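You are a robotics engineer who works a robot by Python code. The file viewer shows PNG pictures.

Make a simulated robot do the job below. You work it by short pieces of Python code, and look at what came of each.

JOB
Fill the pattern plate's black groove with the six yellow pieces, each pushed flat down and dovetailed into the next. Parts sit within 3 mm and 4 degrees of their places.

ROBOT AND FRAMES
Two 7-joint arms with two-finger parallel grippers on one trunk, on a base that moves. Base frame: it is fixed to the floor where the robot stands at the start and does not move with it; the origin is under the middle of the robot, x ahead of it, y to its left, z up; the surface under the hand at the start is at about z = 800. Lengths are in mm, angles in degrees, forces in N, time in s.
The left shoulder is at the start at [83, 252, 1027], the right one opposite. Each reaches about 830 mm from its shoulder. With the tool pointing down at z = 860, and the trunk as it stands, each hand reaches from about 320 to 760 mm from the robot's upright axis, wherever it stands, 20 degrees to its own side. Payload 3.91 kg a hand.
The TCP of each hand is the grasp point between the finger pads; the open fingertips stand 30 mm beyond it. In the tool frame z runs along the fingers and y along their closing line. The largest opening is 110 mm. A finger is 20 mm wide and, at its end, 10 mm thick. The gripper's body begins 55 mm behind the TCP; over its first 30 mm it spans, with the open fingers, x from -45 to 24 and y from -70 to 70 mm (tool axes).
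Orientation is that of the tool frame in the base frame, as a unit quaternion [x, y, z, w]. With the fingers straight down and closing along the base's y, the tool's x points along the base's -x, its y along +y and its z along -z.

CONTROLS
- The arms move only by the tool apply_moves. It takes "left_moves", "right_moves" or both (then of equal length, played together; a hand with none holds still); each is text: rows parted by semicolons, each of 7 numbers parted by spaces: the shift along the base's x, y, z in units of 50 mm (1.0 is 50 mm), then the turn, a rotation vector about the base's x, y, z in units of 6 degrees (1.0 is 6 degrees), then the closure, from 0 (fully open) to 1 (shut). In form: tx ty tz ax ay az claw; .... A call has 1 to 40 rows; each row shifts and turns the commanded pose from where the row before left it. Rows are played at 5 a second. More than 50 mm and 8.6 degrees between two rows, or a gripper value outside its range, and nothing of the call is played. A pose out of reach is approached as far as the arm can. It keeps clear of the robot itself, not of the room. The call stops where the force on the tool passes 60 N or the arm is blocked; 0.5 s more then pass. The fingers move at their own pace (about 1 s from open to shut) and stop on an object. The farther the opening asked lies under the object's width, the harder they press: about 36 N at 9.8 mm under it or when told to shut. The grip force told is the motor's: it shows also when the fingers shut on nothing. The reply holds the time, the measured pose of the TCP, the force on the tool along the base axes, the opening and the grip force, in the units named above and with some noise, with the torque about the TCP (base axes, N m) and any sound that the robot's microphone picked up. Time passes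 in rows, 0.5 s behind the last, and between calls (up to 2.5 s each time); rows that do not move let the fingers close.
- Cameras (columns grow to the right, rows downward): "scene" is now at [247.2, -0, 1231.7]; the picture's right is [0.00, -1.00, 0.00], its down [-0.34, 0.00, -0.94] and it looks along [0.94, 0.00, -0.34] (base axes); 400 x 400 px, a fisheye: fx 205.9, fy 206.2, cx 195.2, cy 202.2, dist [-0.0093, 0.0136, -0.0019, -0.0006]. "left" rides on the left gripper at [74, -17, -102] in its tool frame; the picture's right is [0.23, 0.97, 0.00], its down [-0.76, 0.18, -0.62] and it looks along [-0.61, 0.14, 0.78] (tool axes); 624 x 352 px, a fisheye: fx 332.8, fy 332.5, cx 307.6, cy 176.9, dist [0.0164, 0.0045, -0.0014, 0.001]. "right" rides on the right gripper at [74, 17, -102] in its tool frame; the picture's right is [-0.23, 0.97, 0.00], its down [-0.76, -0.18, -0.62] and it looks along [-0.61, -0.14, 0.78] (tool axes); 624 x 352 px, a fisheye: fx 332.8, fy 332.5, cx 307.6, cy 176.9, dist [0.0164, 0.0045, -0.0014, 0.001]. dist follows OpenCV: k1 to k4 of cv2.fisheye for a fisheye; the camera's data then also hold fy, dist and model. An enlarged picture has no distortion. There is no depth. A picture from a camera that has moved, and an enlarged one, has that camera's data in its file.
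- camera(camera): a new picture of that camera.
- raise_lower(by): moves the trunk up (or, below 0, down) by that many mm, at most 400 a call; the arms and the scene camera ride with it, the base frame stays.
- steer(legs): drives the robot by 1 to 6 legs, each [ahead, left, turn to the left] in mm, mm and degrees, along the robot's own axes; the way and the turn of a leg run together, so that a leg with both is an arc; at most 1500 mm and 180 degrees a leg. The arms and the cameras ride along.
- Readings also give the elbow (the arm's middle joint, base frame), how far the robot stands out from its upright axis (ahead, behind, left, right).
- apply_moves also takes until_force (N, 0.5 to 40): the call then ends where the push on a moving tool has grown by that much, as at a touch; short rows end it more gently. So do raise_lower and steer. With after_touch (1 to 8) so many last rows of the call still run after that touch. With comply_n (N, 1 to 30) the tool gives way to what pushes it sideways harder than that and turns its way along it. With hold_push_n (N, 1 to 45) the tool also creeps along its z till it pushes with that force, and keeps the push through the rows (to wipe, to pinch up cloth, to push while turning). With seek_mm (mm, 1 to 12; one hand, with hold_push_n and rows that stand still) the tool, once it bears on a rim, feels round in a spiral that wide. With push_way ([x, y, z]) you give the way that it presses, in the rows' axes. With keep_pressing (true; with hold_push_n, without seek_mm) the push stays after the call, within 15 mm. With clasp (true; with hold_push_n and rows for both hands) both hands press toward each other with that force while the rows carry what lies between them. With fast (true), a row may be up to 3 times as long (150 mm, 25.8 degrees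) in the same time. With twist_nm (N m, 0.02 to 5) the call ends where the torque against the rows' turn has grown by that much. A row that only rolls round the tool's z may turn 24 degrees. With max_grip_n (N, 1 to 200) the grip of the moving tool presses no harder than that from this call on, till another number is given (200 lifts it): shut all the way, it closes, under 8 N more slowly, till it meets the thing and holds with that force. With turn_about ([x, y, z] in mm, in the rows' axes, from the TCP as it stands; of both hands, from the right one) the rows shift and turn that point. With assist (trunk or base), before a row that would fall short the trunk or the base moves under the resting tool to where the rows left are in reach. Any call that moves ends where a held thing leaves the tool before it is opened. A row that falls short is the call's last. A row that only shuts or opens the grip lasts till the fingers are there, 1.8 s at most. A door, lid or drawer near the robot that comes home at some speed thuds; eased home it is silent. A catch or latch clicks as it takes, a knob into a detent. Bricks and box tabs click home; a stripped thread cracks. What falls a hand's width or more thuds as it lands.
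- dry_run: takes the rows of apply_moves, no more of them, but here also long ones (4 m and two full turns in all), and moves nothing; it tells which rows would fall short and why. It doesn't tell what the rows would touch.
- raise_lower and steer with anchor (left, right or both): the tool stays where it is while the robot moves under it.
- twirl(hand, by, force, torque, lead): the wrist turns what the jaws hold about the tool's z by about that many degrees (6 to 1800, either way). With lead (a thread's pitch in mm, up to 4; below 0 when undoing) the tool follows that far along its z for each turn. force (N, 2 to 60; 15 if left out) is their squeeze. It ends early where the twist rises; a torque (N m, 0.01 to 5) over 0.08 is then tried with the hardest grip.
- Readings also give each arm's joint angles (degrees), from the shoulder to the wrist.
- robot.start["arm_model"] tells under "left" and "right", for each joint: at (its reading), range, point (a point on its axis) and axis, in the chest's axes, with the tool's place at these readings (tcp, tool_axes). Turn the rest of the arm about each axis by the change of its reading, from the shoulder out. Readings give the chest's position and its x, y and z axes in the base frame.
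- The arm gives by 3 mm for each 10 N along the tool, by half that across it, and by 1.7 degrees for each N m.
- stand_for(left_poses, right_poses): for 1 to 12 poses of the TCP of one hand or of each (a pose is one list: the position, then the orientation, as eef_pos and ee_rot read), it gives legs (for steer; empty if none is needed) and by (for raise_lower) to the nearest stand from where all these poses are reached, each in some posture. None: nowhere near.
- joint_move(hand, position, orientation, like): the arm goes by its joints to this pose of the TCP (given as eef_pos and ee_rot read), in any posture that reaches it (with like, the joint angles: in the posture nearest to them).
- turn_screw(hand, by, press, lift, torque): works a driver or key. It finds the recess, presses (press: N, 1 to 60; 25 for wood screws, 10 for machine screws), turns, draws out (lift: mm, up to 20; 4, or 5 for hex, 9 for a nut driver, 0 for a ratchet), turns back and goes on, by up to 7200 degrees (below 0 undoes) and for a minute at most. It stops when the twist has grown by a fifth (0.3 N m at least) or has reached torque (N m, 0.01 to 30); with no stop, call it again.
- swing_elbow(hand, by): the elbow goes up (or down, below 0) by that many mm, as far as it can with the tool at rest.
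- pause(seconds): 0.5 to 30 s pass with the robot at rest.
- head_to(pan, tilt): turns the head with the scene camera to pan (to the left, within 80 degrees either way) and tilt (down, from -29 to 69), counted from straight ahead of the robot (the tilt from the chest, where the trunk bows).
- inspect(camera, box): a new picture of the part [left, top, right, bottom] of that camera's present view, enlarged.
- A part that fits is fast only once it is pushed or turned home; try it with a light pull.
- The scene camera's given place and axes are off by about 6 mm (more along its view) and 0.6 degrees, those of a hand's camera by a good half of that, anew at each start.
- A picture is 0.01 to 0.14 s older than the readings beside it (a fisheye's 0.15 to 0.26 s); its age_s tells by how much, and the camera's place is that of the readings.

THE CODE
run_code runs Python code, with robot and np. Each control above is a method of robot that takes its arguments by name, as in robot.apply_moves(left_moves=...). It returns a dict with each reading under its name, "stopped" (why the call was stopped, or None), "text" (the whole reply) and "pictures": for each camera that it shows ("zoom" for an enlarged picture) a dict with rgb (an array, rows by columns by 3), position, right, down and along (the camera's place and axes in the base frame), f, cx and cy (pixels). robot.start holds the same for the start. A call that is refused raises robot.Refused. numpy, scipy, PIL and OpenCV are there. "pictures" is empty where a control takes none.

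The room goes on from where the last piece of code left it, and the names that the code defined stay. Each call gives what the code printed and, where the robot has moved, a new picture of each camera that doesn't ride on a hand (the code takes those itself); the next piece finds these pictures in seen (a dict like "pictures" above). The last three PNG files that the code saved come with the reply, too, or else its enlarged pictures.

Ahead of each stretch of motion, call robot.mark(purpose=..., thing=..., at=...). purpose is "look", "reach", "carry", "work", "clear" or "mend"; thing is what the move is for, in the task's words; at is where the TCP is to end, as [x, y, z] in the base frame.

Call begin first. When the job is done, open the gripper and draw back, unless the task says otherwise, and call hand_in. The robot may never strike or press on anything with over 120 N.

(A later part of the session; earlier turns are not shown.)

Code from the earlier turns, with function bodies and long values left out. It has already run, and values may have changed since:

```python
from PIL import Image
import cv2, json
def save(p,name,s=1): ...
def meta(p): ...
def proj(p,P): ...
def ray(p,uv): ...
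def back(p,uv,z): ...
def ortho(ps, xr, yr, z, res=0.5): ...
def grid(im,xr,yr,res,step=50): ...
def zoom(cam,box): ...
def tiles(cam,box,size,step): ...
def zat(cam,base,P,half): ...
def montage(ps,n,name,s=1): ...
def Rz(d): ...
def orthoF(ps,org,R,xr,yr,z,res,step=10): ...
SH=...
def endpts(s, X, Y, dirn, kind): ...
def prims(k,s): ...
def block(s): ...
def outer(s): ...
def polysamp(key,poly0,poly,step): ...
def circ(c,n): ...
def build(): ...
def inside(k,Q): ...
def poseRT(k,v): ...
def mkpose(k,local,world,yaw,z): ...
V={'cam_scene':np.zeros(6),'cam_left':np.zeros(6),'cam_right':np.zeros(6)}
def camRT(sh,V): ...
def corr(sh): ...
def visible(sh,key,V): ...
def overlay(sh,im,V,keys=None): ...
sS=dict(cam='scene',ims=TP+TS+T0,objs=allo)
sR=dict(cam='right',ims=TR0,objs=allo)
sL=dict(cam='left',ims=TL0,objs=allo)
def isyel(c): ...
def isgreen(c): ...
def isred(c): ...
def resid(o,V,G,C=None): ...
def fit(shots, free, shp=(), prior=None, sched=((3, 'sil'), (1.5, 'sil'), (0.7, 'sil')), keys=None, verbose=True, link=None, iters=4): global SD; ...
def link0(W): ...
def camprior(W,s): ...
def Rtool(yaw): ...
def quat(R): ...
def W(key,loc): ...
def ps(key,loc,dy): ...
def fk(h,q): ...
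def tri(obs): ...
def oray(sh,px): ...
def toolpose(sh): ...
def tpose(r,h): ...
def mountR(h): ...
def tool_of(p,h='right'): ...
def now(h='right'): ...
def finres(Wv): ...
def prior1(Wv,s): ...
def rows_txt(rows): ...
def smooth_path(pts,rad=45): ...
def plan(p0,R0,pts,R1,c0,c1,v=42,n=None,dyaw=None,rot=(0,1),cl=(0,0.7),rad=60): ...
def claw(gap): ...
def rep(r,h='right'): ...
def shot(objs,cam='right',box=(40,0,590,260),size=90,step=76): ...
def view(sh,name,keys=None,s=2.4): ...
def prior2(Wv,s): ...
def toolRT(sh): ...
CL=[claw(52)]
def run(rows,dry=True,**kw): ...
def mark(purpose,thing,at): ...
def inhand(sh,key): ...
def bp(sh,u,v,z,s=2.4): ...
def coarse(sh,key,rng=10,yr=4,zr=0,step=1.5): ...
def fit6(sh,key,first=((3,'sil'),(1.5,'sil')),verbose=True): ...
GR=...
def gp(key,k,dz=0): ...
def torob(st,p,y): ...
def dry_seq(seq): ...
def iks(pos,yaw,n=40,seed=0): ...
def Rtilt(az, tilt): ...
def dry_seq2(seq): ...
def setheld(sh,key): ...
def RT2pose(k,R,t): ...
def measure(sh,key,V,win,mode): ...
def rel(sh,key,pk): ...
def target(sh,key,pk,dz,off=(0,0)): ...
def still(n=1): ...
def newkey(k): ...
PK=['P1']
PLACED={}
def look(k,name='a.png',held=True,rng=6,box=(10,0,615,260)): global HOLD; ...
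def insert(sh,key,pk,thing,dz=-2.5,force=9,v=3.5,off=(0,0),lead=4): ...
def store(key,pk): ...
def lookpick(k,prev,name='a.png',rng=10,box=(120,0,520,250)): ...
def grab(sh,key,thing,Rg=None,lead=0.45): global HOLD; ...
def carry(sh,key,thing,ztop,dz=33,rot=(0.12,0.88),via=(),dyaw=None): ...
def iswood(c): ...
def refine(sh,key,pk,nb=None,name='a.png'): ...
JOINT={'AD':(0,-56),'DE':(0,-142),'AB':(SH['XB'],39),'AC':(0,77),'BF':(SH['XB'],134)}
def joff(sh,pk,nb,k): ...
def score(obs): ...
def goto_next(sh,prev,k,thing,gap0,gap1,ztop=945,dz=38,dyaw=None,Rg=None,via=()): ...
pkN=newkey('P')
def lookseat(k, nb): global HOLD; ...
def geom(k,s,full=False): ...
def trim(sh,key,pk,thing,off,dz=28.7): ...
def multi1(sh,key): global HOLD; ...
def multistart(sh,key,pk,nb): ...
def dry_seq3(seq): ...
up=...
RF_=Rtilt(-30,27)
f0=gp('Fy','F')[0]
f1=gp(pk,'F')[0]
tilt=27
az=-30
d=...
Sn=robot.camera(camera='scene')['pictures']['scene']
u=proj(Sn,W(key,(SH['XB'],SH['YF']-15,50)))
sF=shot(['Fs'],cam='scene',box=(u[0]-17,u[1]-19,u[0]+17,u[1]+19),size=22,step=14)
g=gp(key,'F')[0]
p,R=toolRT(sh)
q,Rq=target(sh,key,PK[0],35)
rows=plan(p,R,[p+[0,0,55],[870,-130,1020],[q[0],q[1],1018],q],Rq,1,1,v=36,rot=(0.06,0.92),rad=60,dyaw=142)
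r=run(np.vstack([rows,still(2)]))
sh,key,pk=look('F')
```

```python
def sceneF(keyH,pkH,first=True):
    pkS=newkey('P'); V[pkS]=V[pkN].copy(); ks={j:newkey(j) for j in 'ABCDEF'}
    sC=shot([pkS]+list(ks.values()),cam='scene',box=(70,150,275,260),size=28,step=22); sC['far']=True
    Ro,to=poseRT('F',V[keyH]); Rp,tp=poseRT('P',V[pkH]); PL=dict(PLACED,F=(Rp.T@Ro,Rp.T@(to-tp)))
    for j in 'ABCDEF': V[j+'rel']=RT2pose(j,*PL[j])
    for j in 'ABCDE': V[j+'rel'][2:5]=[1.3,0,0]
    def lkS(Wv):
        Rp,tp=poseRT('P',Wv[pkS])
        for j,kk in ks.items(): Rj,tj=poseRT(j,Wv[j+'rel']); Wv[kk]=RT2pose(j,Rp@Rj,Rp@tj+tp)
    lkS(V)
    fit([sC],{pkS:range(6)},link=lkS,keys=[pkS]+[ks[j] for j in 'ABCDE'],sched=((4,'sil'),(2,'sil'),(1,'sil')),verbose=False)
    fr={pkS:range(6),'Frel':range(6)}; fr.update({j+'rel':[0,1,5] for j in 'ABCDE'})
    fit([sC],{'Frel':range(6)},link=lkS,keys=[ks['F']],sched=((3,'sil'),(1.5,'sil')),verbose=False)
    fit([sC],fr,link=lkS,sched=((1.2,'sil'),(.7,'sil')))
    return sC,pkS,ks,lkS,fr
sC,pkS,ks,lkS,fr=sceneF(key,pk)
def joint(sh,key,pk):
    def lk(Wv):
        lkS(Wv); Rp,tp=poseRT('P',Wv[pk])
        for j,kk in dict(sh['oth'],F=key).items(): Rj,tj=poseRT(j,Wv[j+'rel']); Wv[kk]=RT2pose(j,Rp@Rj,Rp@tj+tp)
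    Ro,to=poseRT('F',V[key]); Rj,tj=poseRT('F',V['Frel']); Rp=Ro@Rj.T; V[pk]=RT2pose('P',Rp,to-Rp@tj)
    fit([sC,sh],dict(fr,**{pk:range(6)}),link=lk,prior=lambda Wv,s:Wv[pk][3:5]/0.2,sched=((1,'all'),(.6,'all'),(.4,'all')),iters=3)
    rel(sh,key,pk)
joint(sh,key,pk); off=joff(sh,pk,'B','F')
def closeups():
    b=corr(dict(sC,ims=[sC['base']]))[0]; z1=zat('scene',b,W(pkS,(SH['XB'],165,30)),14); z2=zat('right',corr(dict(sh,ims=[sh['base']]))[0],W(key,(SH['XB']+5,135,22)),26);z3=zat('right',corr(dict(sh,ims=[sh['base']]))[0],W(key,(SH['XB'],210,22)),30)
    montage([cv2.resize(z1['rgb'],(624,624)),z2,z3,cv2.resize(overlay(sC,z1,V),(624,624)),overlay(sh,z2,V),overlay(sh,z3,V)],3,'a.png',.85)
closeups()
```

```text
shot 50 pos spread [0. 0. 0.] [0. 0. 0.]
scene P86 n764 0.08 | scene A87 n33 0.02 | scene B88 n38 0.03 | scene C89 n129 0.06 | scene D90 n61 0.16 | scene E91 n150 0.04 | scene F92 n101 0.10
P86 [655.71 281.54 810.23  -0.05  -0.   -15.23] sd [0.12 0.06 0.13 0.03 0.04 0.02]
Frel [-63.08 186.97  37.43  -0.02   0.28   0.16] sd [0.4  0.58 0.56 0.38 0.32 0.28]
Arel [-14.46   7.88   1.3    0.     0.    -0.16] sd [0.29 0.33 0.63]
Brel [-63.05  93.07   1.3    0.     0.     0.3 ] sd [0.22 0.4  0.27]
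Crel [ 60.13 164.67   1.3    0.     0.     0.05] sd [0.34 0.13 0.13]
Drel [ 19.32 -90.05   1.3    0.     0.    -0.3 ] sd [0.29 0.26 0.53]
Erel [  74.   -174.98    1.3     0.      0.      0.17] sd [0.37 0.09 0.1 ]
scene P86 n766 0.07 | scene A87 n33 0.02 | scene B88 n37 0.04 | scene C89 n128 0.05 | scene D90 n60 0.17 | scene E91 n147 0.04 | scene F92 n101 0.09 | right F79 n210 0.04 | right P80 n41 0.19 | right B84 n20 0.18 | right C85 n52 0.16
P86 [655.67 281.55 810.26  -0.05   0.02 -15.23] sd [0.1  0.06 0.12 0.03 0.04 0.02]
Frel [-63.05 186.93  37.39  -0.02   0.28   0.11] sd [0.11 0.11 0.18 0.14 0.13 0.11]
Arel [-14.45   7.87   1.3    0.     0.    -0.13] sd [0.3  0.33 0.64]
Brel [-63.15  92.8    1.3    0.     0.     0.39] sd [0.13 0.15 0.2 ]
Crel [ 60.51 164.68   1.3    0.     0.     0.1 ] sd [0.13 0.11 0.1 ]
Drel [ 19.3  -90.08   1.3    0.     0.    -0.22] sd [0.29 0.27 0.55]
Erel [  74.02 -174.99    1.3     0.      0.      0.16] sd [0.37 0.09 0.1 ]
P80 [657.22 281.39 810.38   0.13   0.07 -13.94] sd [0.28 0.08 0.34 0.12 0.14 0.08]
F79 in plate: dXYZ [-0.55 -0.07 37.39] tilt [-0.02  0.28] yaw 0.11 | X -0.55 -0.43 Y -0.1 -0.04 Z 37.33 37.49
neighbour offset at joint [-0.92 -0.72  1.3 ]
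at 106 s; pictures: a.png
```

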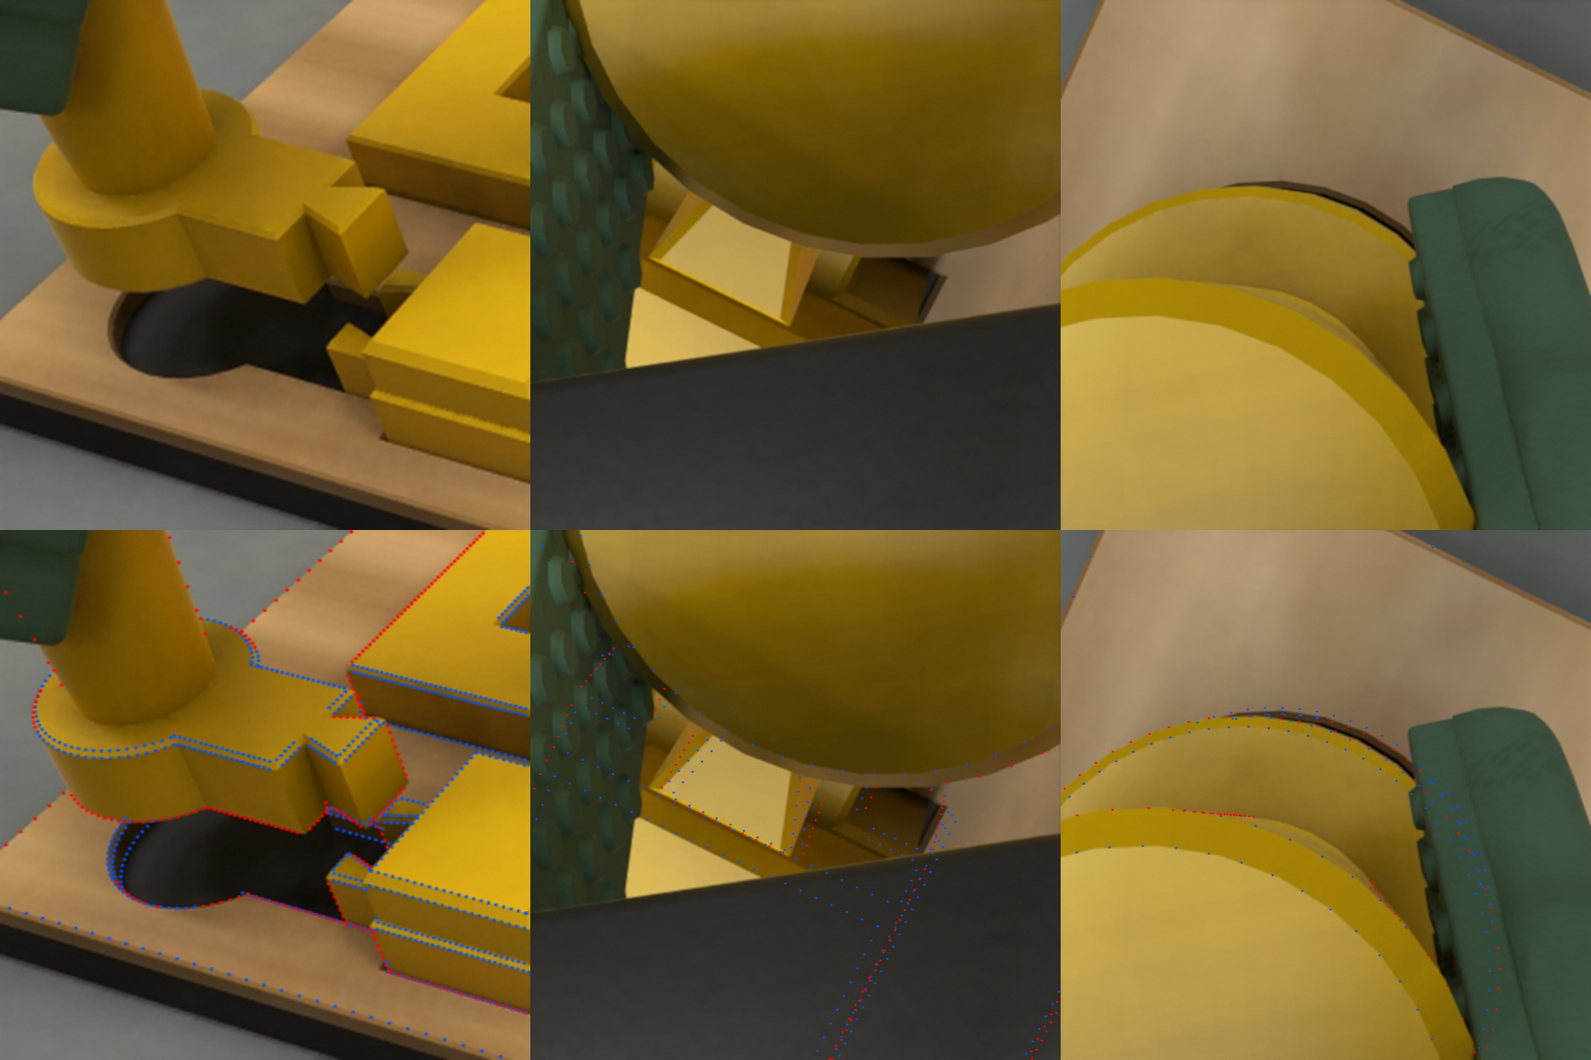

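```python
V[key][5]-=1.2
fit([sh],{key:range(6)},keys=[key],sched=((.5,'all'),(.3,'all')))
joint(sh,key,pk); off=joff(sh,pk,'B','F'); HOLD=inhand(sh,key); v=rel(sh,key,pk); closeups()
if np.linalg.norm(v[:2]-off*0.6)<1.3 and np.abs(v[3:]).max()<0.7 and abs(V[pk][5]+15.2)<0.4:
    Image.open('a.png').save('b.png')
    V[pk][3:5]*=0; Ro,to=poseRT('F',V[key]); Rj,tj=poseRT('F',V['Frel']); Rp=Ro@Rj.T; V[pk]=RT2pose('P',Rp,to-Rp@tj); print(V[pk])
    r=insert(sh,key,pk,'yellow sprue piece',off=off*0.5,v=4,dz=-3,lead=4)
    PK[0]=pk; key=newkey('F'); pk=newkey('P'); V[pk]=V[PK[0]].copy(); oth={j:newkey(j) for j in PLACED}
    sh=shot([key,pk]+list(oth.values()),box=(10,0,615,260)); sh['oth']=oth; setheld(sh,key); rel(sh,key,pk)
    sC,pkS,ks,lkS,fr=sceneF(key,pk); joint(sh,key,pk); closeups()
```

```text
right F79 n218 0.03
F79 [641.02 477.89 848.18   0.19   0.35 -14.98] sd [0.09 0.04 0.11 0.03 0.05 0.08]
scene P86 n765 0.08 | scene A87 n33 0.02 | scene B88 n38 0.04 | scene C89 n46 0.15 | scene D90 n60 0.17 | scene E91 n149 0.05 | scene F92 n102 0.11 | right F79 n222 0.03 | right P80 n144 0.05 | right B84 n22 0.04 | right C85 n78 0.03
P86 [655.59 281.55 810.34  -0.06   0.02 -15.22] sd [0.1  0.06 0.12 0.03 0.04 0.02]
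Frel [-62.78 187.    37.08  -0.12   0.27   0.22] sd [0.09 0.09 0.16 0.12 0.11 0.08]
Arel [-14.45   7.83   1.3    0.     0.    -0.16] sd [0.29 0.32 0.61]
Brel [-63.06  93.01   1.3    0.     0.     0.3 ] sd [0.11 0.11 0.19]
Crel [ 60.42 164.25   1.3    0.     0.     0.24] sd [0.08 0.09 0.11]
Drel [ 19.24 -90.09   1.3    0.     0.    -0.24] sd [0.29 0.27 0.54]
Erel [  73.93 -174.97    1.3     0.      0.      0.15] sd [0.37 0.09 0.1 ]
P80 [652.56 281.16 810.24   0.25   0.08 -15.18] sd [0.07 0.04 0.31 0.1  0.11 0.02]
F79 in plate: dXYZ [-0.28  0.   37.08] tilt [-0.12  0.27] yaw 0.22 | X -0.3 -0.05 Y -0.07 0.05 Z 37.02 37.26
neighbour offset at joint [-0.77 -0.51  1.3 ]
TCP in F79 [-64.35 189.93  92.22] rot [-56.12  15.92  21.86]
F79 in plate: dXYZ [-0.28  0.   37.08] tilt [-0.12  0.27] yaw 0.22 | X -0.3 -0.05 Y -0.07 0.05 Z 37.02 37.26
[652.56084249 281.15908035 810.23865766   0.24914707   0.07900838 -15.17731771]
t 109.4 stop stopped in row 14 (right hand): the force on the tool changed by as much as was asked; the commanded pose now lies on the row's line, as far along as the tool got | read [639.5 479.5 905.3] cam-derived [638.98 481.23 904.98] rot [-70.49   9.55  25.41] dR [-0.01  0.06 -0.12]
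  F [-0.3, 0.2, 0.7] M [0.03, -0.01, 0.0] gap 38.6 36.0 q [-46.2, 138.1, 84.0, 88.8, -78.0, 63.9, -11.0] elb [705.6, 93.0, 1069.0] chest [173.7, 120.4, 1038.2]
   {"right joints allow a turn about the tool's z of": [190.0, -160.0], 'stopped in row 14 (right hand)': "the force on the tool changed by as much as was asked; the commanded pose now lies on the row's line, as far along as the tool got"}
shot 32 pos spread [0. 0. 0.] [0. 0. 0.]
F93 in plate: dXYZ [-0.94  0.22  1.63] tilt [ 0.16 -0.28] yaw -0.21 | X -1.16 -0.93 Y 0.17 0.28 Z 1.42 1.7
shot 50 pos spread [0. 0. 0.] [0. 0. 0.]
scene P100 n757 0.07 | scene A101 n34 0.01 | scene B102 n23 0.02 | scene C103 n134 0.05 | scene D104 n60 0.16 | scene E105 n152 0.04 | scene F106 n35 0.04
P100 [655.8  281.51 810.38  -0.04   0.01 -15.21] sd [0.12 0.06 0.13 0.03 0.05 0.02]
Frel [-62.28 188.57   0.06  -0.43  -0.1   -2.49] sd [ 2.5   2.5   1.79  0.59  0.45 29.9 ]
Arel [-14.59   7.73   1.3    0.     0.    -0.53] sd [0.28 0.3  0.58]
Brel [-62.68  93.31   1.3    0.     0.    -0.13] sd [0.59 0.78 0.85]
Crel [ 60.37 164.68   1.3    0.     0.     0.08] sd [0.28 0.13 0.12]
Drel [ 19.36 -90.08   1.3    0.     0.    -0.18] sd [0.29 0.26 0.54]
Erel [  74.   -175.      1.3     0.      0.      0.15] sd [0.38 0.09 0.1 ]
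scene P100 n761 0.07 | scene A101 n34 0.01 | scene B102 n23 0.04 | scene C103 n133 0.05 | scene D104 n61 0.16 | scene E105 n148 0.05 | scene F106 n36 0.13 | right F93 n195 0.04 | right P94 n40 0.14 | right B98 n32 0.14 | right C99 n13 0.10
P100 [655.74 281.52 810.45  -0.05   0.01 -15.21] sd [0.11 0.06 0.12 0.03 0.04 0.02]
Frel [-62.38 188.1    0.7    0.08  -0.52  -1.87] sd [0.14 0.14 0.27 0.15 0.14 0.12]
Arel [-14.55   7.74   1.3    0.     0.    -0.43] sd [0.28 0.3  0.58]
Brel [-62.84  92.97   1.3    0.     0.     0.07] sd [0.12 0.2  0.18]
Crel [ 60.29 164.64   1.3    0.     0.     0.08] sd [0.29 0.11 0.11]
Drel [ 19.29 -90.08   1.3    0.     0.    -0.18] sd [0.29 0.26 0.52]
Erel [  73.94 -174.99    1.3     0.      0.      0.15] sd [0.38 0.09 0.1 ]
P94 [657.52 280.54 811.59   0.12   0.12 -13.47] sd [0.2  0.1  0.51 0.14 0.13 0.08]
F93 in plate: dXYZ [0.12 1.1  0.7 ] tilt [ 0.08 -0.52] yaw -1.87 | X -1.82 0.25 Y 0.71 1.69 Z 0.47 0.82
at 109 s; pictures: scene, b.png, a.png
```

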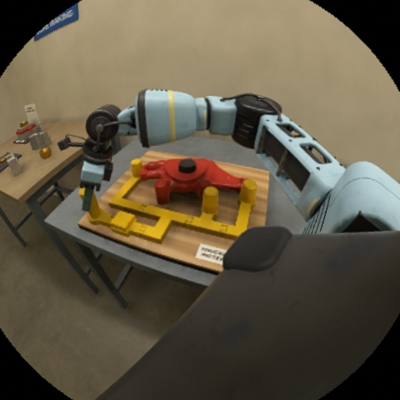

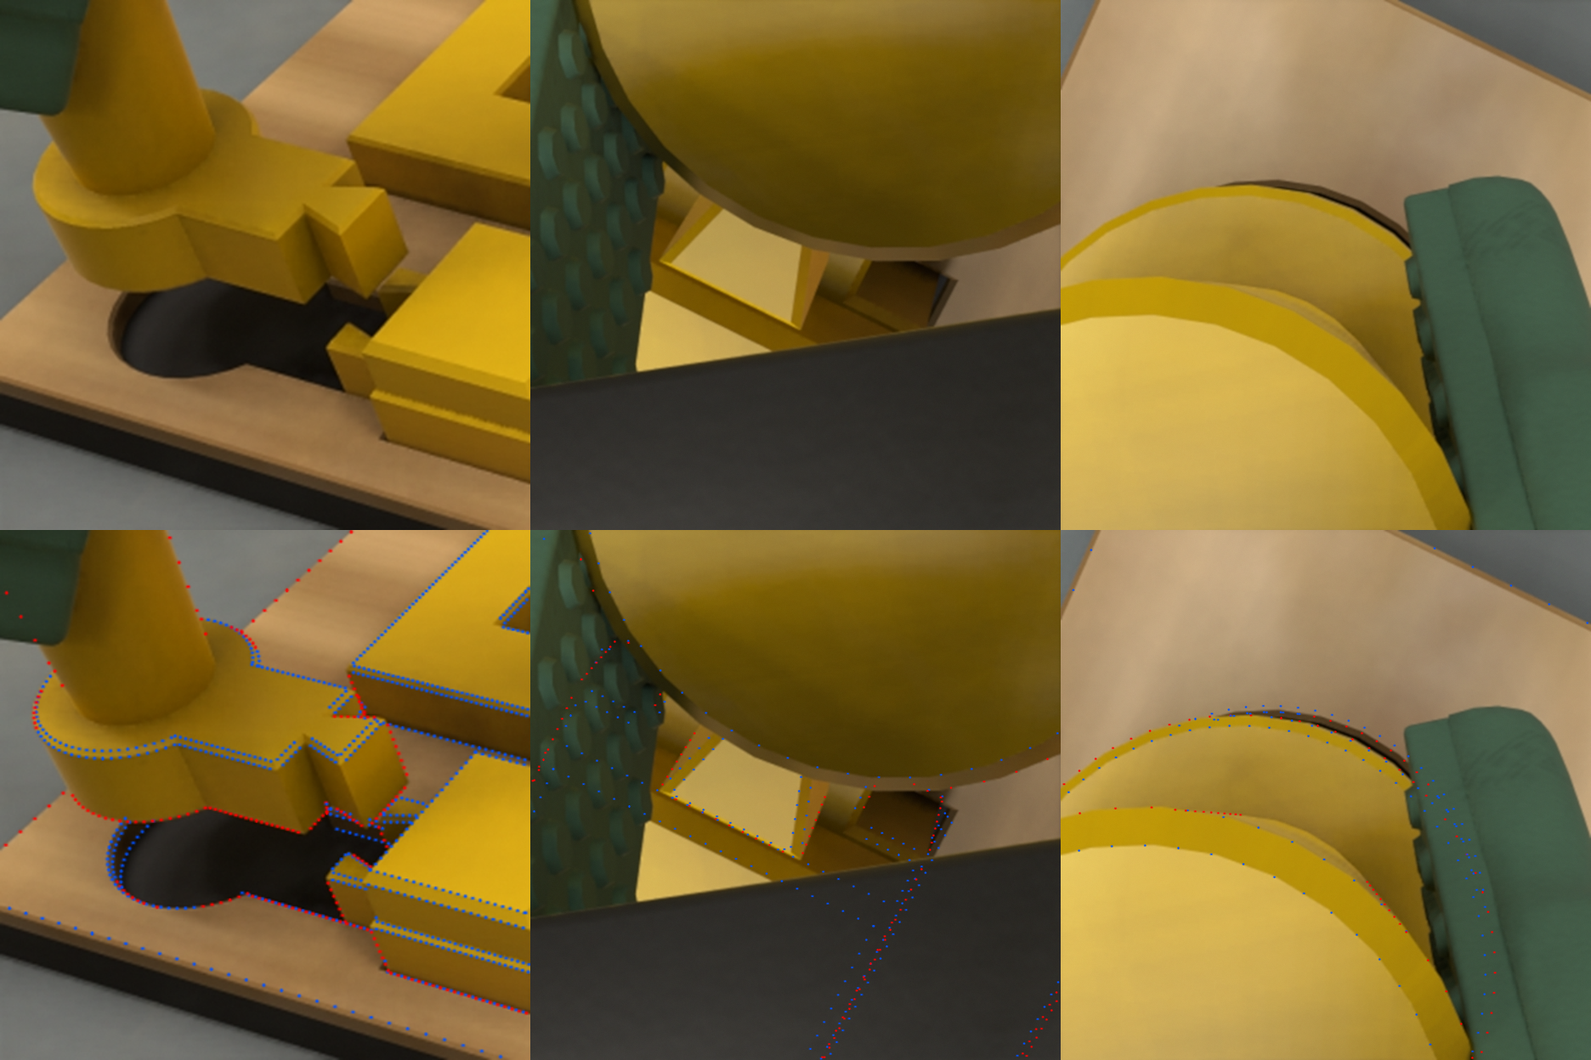

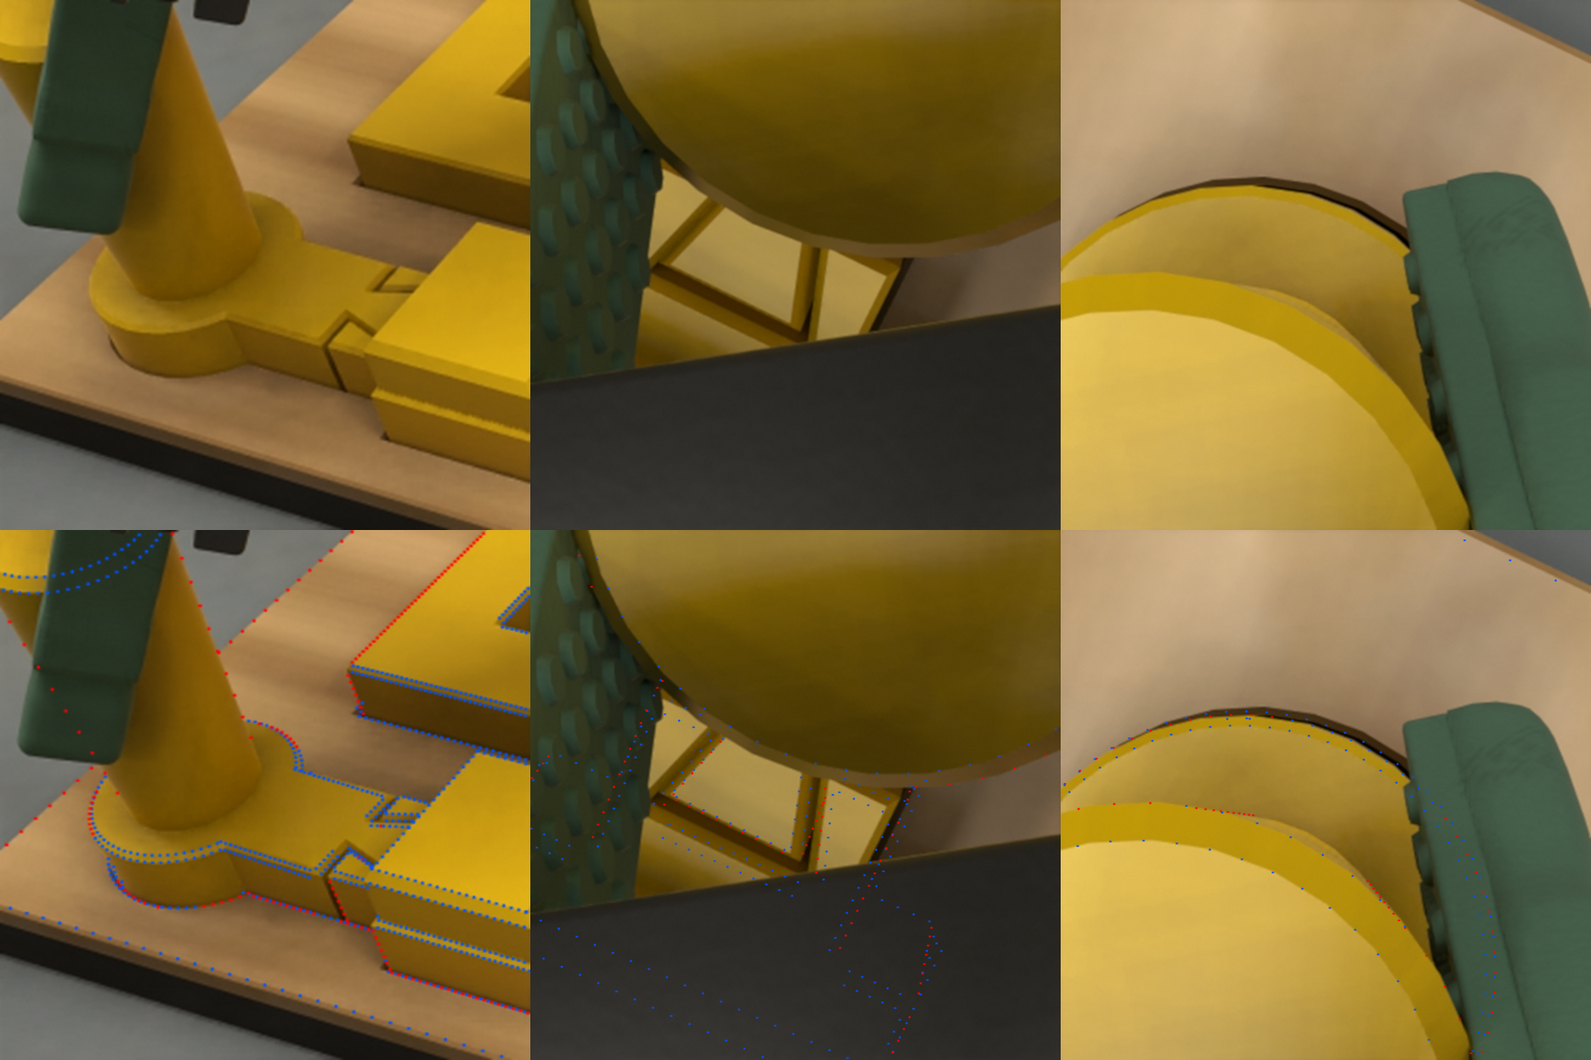

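```python
p,R=toolRT(sh); q=p+[15,-55,135]
mark('clear','yellow sprue piece',q)
rows=plan(p,R,[p+[3,-8,50],q],R,claw(62),claw(90),v=30,cl=(0.3,1))
r=run(np.vstack([[0,0,0,0,0,0,claw(62)],rows]))
pkS=newkey('P'); V[pkS]=V[pkN].copy(); ks={j:newkey(j) for j in 'ABCDEF'}
sC=shot([pkS]+list(ks.values()),cam='scene',box=(70,150,275,260),size=28,step=22)
V['Frel']=np.array([-63,187,1.3,0,0,0.])
def lkS(Wv):
    Rp,tp=poseRT('P',Wv[pkS])
    for j,kk in ks.items(): Rj,tj=poseRT(j,Wv[j+'rel']); Wv[kk]=RT2pose(j,Rp@Rj,Rp@tj+tp)
fit([sC],{pkS:range(6)},link=lkS,sched=((4,'sil'),(2,'sil'),(1,'sil')),verbose=False)
fit([sC],dict({j+'rel':range(6) for j in 'ABCDEF'},**{pkS:range(6)}),link=lkS,sched=((1,'all'),(.7,'all')),verbose=False)
for j in 'ABCDEF': rel(sC,ks[j],pkS)
print('plate now vs earlier',(V[pkS]-V[pkN]).round(2))
Rp,tp=poseRT('P',V[pkS]); Image.fromarray(orthoF(corr(sC),tp,Rp,(-130,240),(-250,290),24.2,0.36,0)).save('a.png')
b=corr(dict(sC,ims=[sC['base']]))[0]
montage([zat('scene',b,W(pkS,(*JOINT[j],18)),14) for j in JOINT],3,'b.png',1.3)
```

```text
t 111.9 stop None | read [ 654.1  424.5 1039.8] cam-derived [ 652.02  423.69 1038.74] rot [-70.45   9.49  25.7 ] dR [ 0.02  0.17 -0.05]
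  F [-0.6, 0.6, -0.2] M [-0.01, 0.02, 0.01] gap 90.6 0.0 q [-33.6, 132.0, 88.6, 90.4, -69.3, 78.1, -12.0] elb [704.2, 46.6, 1122.5] chest [172.1, 120.7, 1040.9]
   {"right joints allow a turn about the tool's z of": [190.0, -160.0]}
shot 50 pos spread [0. 0. 0.] [0. 0. 0.]
A108 in plate: dXYZ [ 0.28 -0.23  1.32] tilt [-0.05  0.06] yaw -0.43 | X -0.26 0.84 Y -0.46 0.26 Z 1.23 1.4
B109 in plate: dXYZ [-0.53 -0.56  1.38] tilt [-0.05  0.05] yaw 0.06 | X -0.58 -0.47 Y -0.59 -0.54 Z 1.33 1.43
C110 in plate: dXYZ [ 0.82 -0.27  0.8 ] tilt [0.15 0.11] yaw 0.22 | X 0.75 1.18 Y -0.55 0.01 Z 0.64 1.0
D111 in plate: dXYZ [ 2.51  0.71 -0.3 ] tilt [ 0.62 -1.71] yaw -0.32 | X 2.2 2.73 Y 0.53 0.91 Z -1.82 0.8
E112 in plate: dXYZ [-0.08  0.42  0.47] tilt [-0.05 -0.52] yaw 0.14 | X -0.18 -0.03 Y 0.2 0.55 Z -0.38 0.98
F113 in plate: dXYZ [-0.75  0.08  1.5 ] tilt [-0.07  0.04] yaw -0.33 | X -1.09 -0.73 Y 0.01 0.18 Z 1.48 1.58
plate now vs earlier [ 0.15  0.12 -0.24 -0.02 -0.01  0.  ]
at 112 s; pictures: scene, a.png, b.png
```

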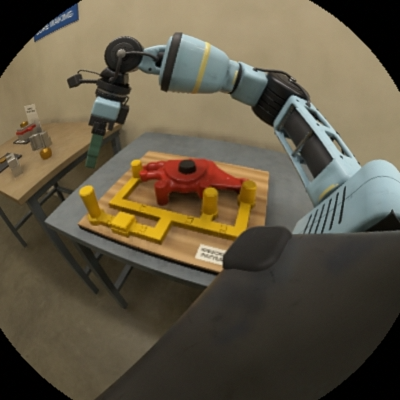

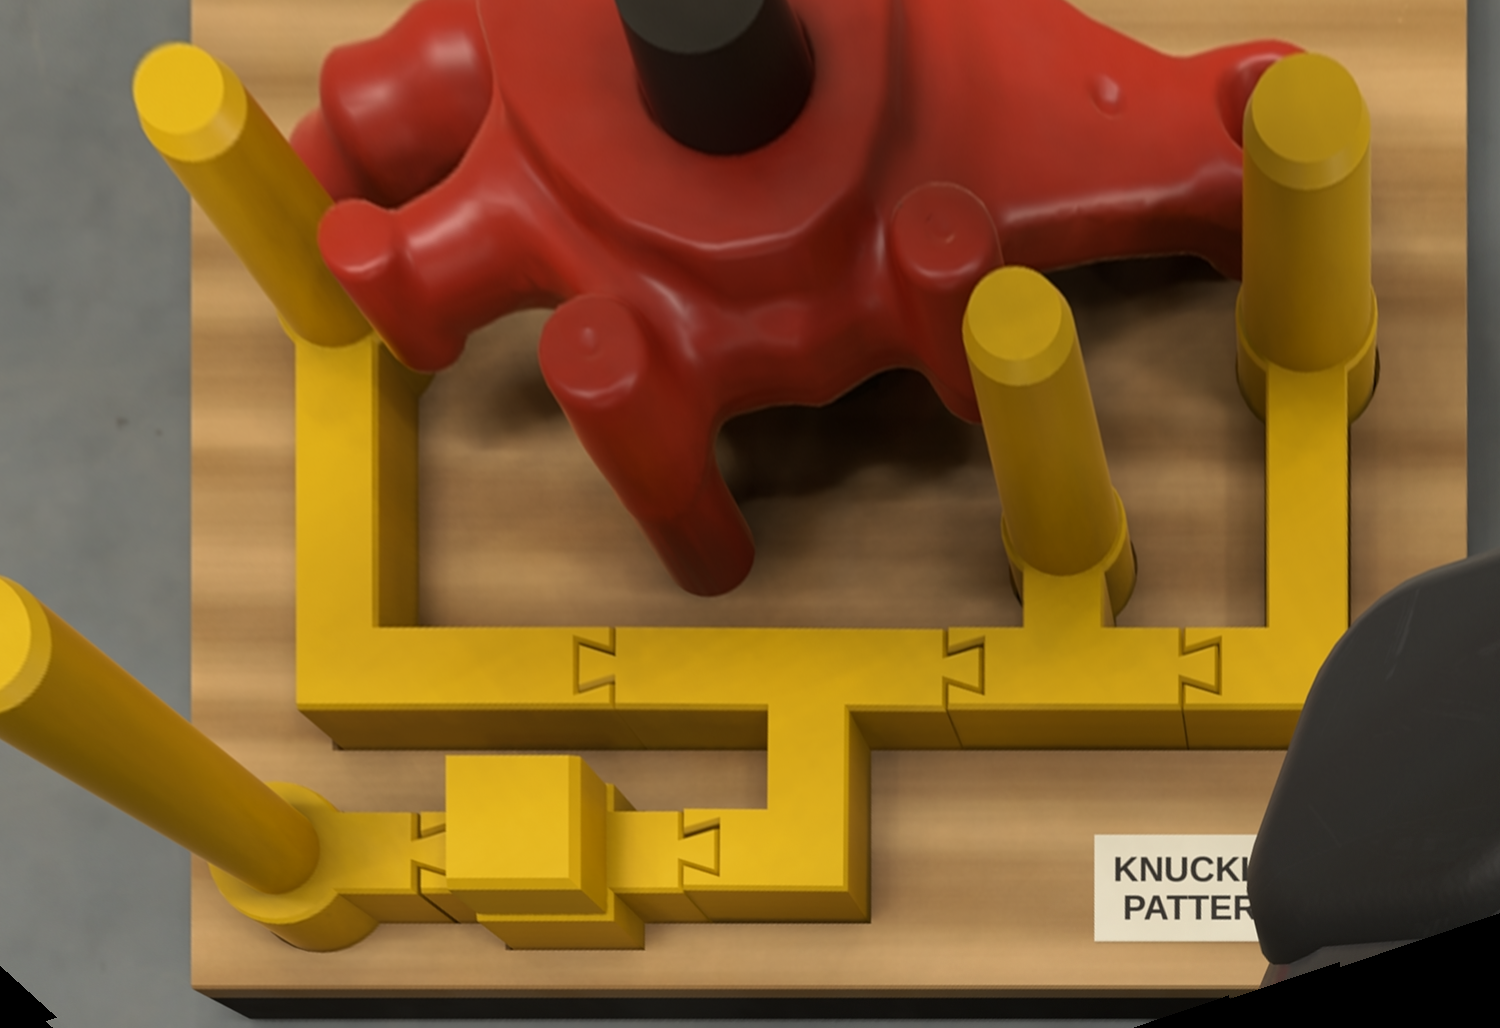

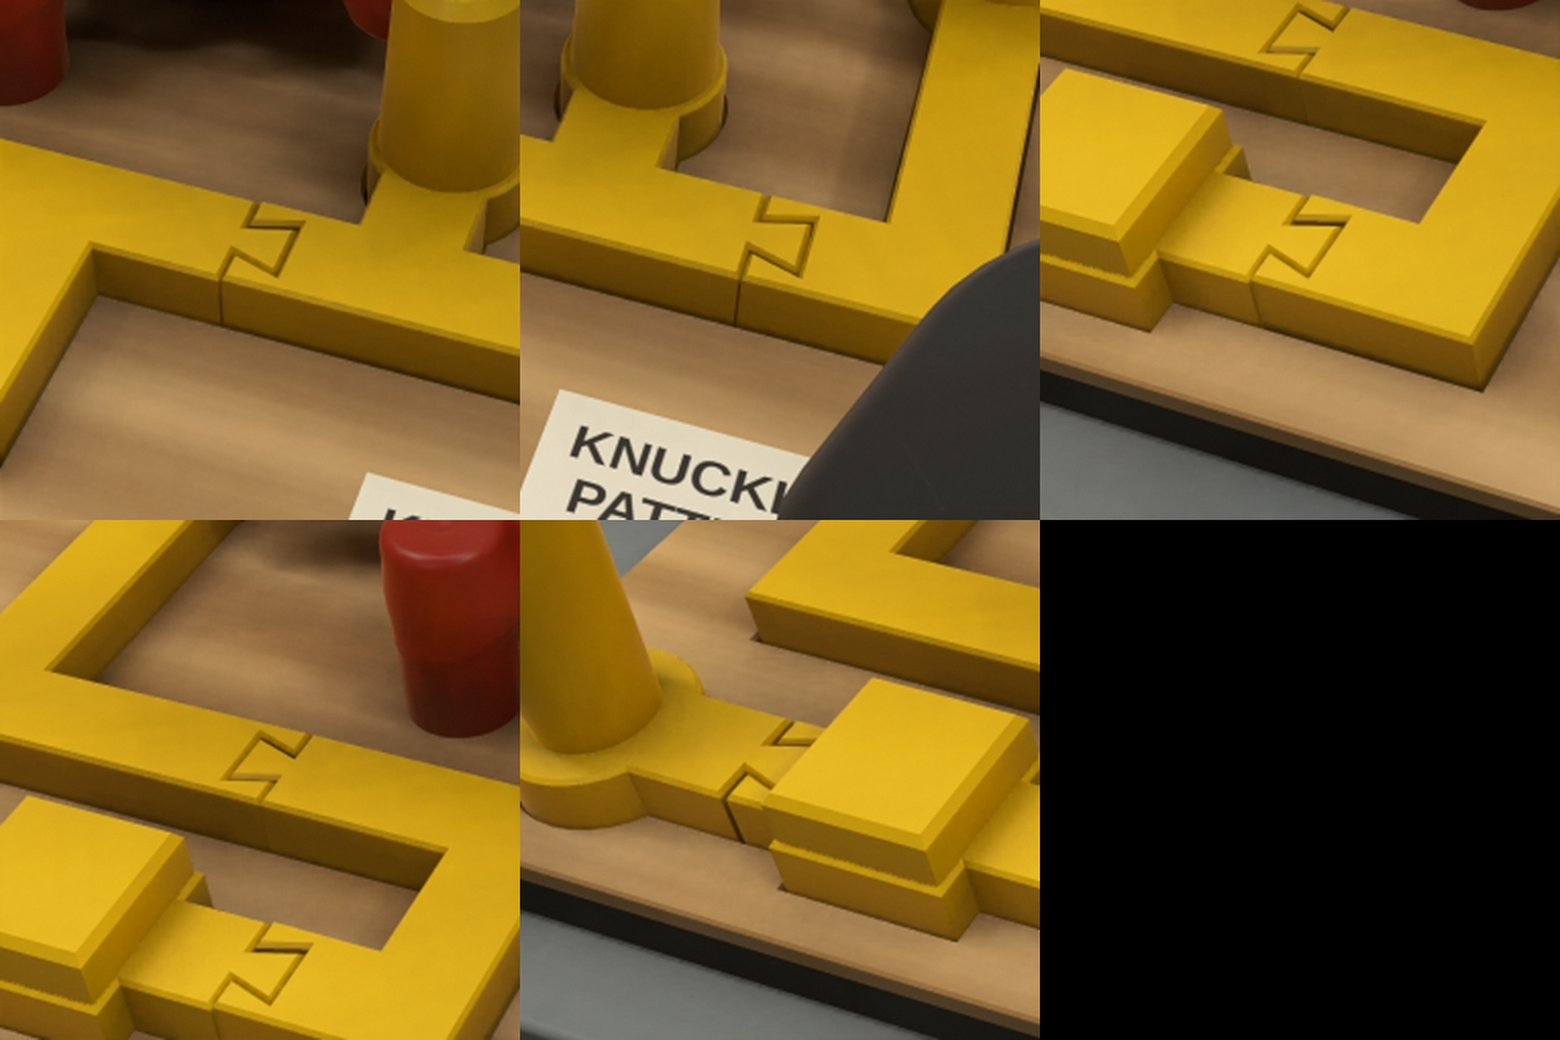

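```python
for k in 'CDE': SH[k+'H']-=0.9; SH[k+'t']+=0.2
build()
fit([sS,sR,sL],{k+'0':[0,1,5] for k in 'CDE'},shp=[k+s for k in 'CDE' for s in '0tH'],keys=['C0','D0','E0'],sched=((1,'sil'),(.7,'sil')),verbose=False)
for j in 'CDE': V[j+'rel']=RT2pose(j,*PLACED[j])
fit([sC],dict({j+'rel':range(6) for j in 'ABCDEF'},**{pkS:range(6)}),link=lkS,sched=((1,'all'),(.7,'all')),verbose=False)
for j in 'ABCDEF': rel(sC,ks[j],pkS)
```

```text
A108 in plate: dXYZ [ 0.26 -0.24  1.33] tilt [-0.05  0.06] yaw -0.44 | X -0.27 0.83 Y -0.47 0.25 Z 1.24 1.42
B109 in plate: dXYZ [-0.52 -0.55  1.36] tilt [-0.05  0.05] yaw 0.06 | X -0.57 -0.46 Y -0.58 -0.53 Z 1.31 1.42
C110 in plate: dXYZ [ 0.63 -0.57  1.12] tilt [0.09 0.04] yaw 0.18 | X 0.57 0.93 Y -0.81 -0.34 Z 1.0 1.2
D111 in plate: dXYZ [1.2  0.26 0.75] tilt [ 0.16 -0.23] yaw 0.01 | X 1.19 1.2 Y 0.25 0.26 Z 0.48 0.91
E112 in plate: dXYZ [1.46 0.39 0.43] tilt [-0.15 -0.05] yaw 0.11 | X 1.38 1.5 Y 0.22 0.5 Z 0.26 0.53
F113 in plate: dXYZ [-0.75  0.08  1.49] tilt [-0.07  0.04] yaw -0.33 | X -1.09 -0.73 Y 0.01 0.18 Z 1.48 1.57
at 112 s; pictures: none, as the robot has not moved
```

Request:
hand_in()

```text
Handed in.
```

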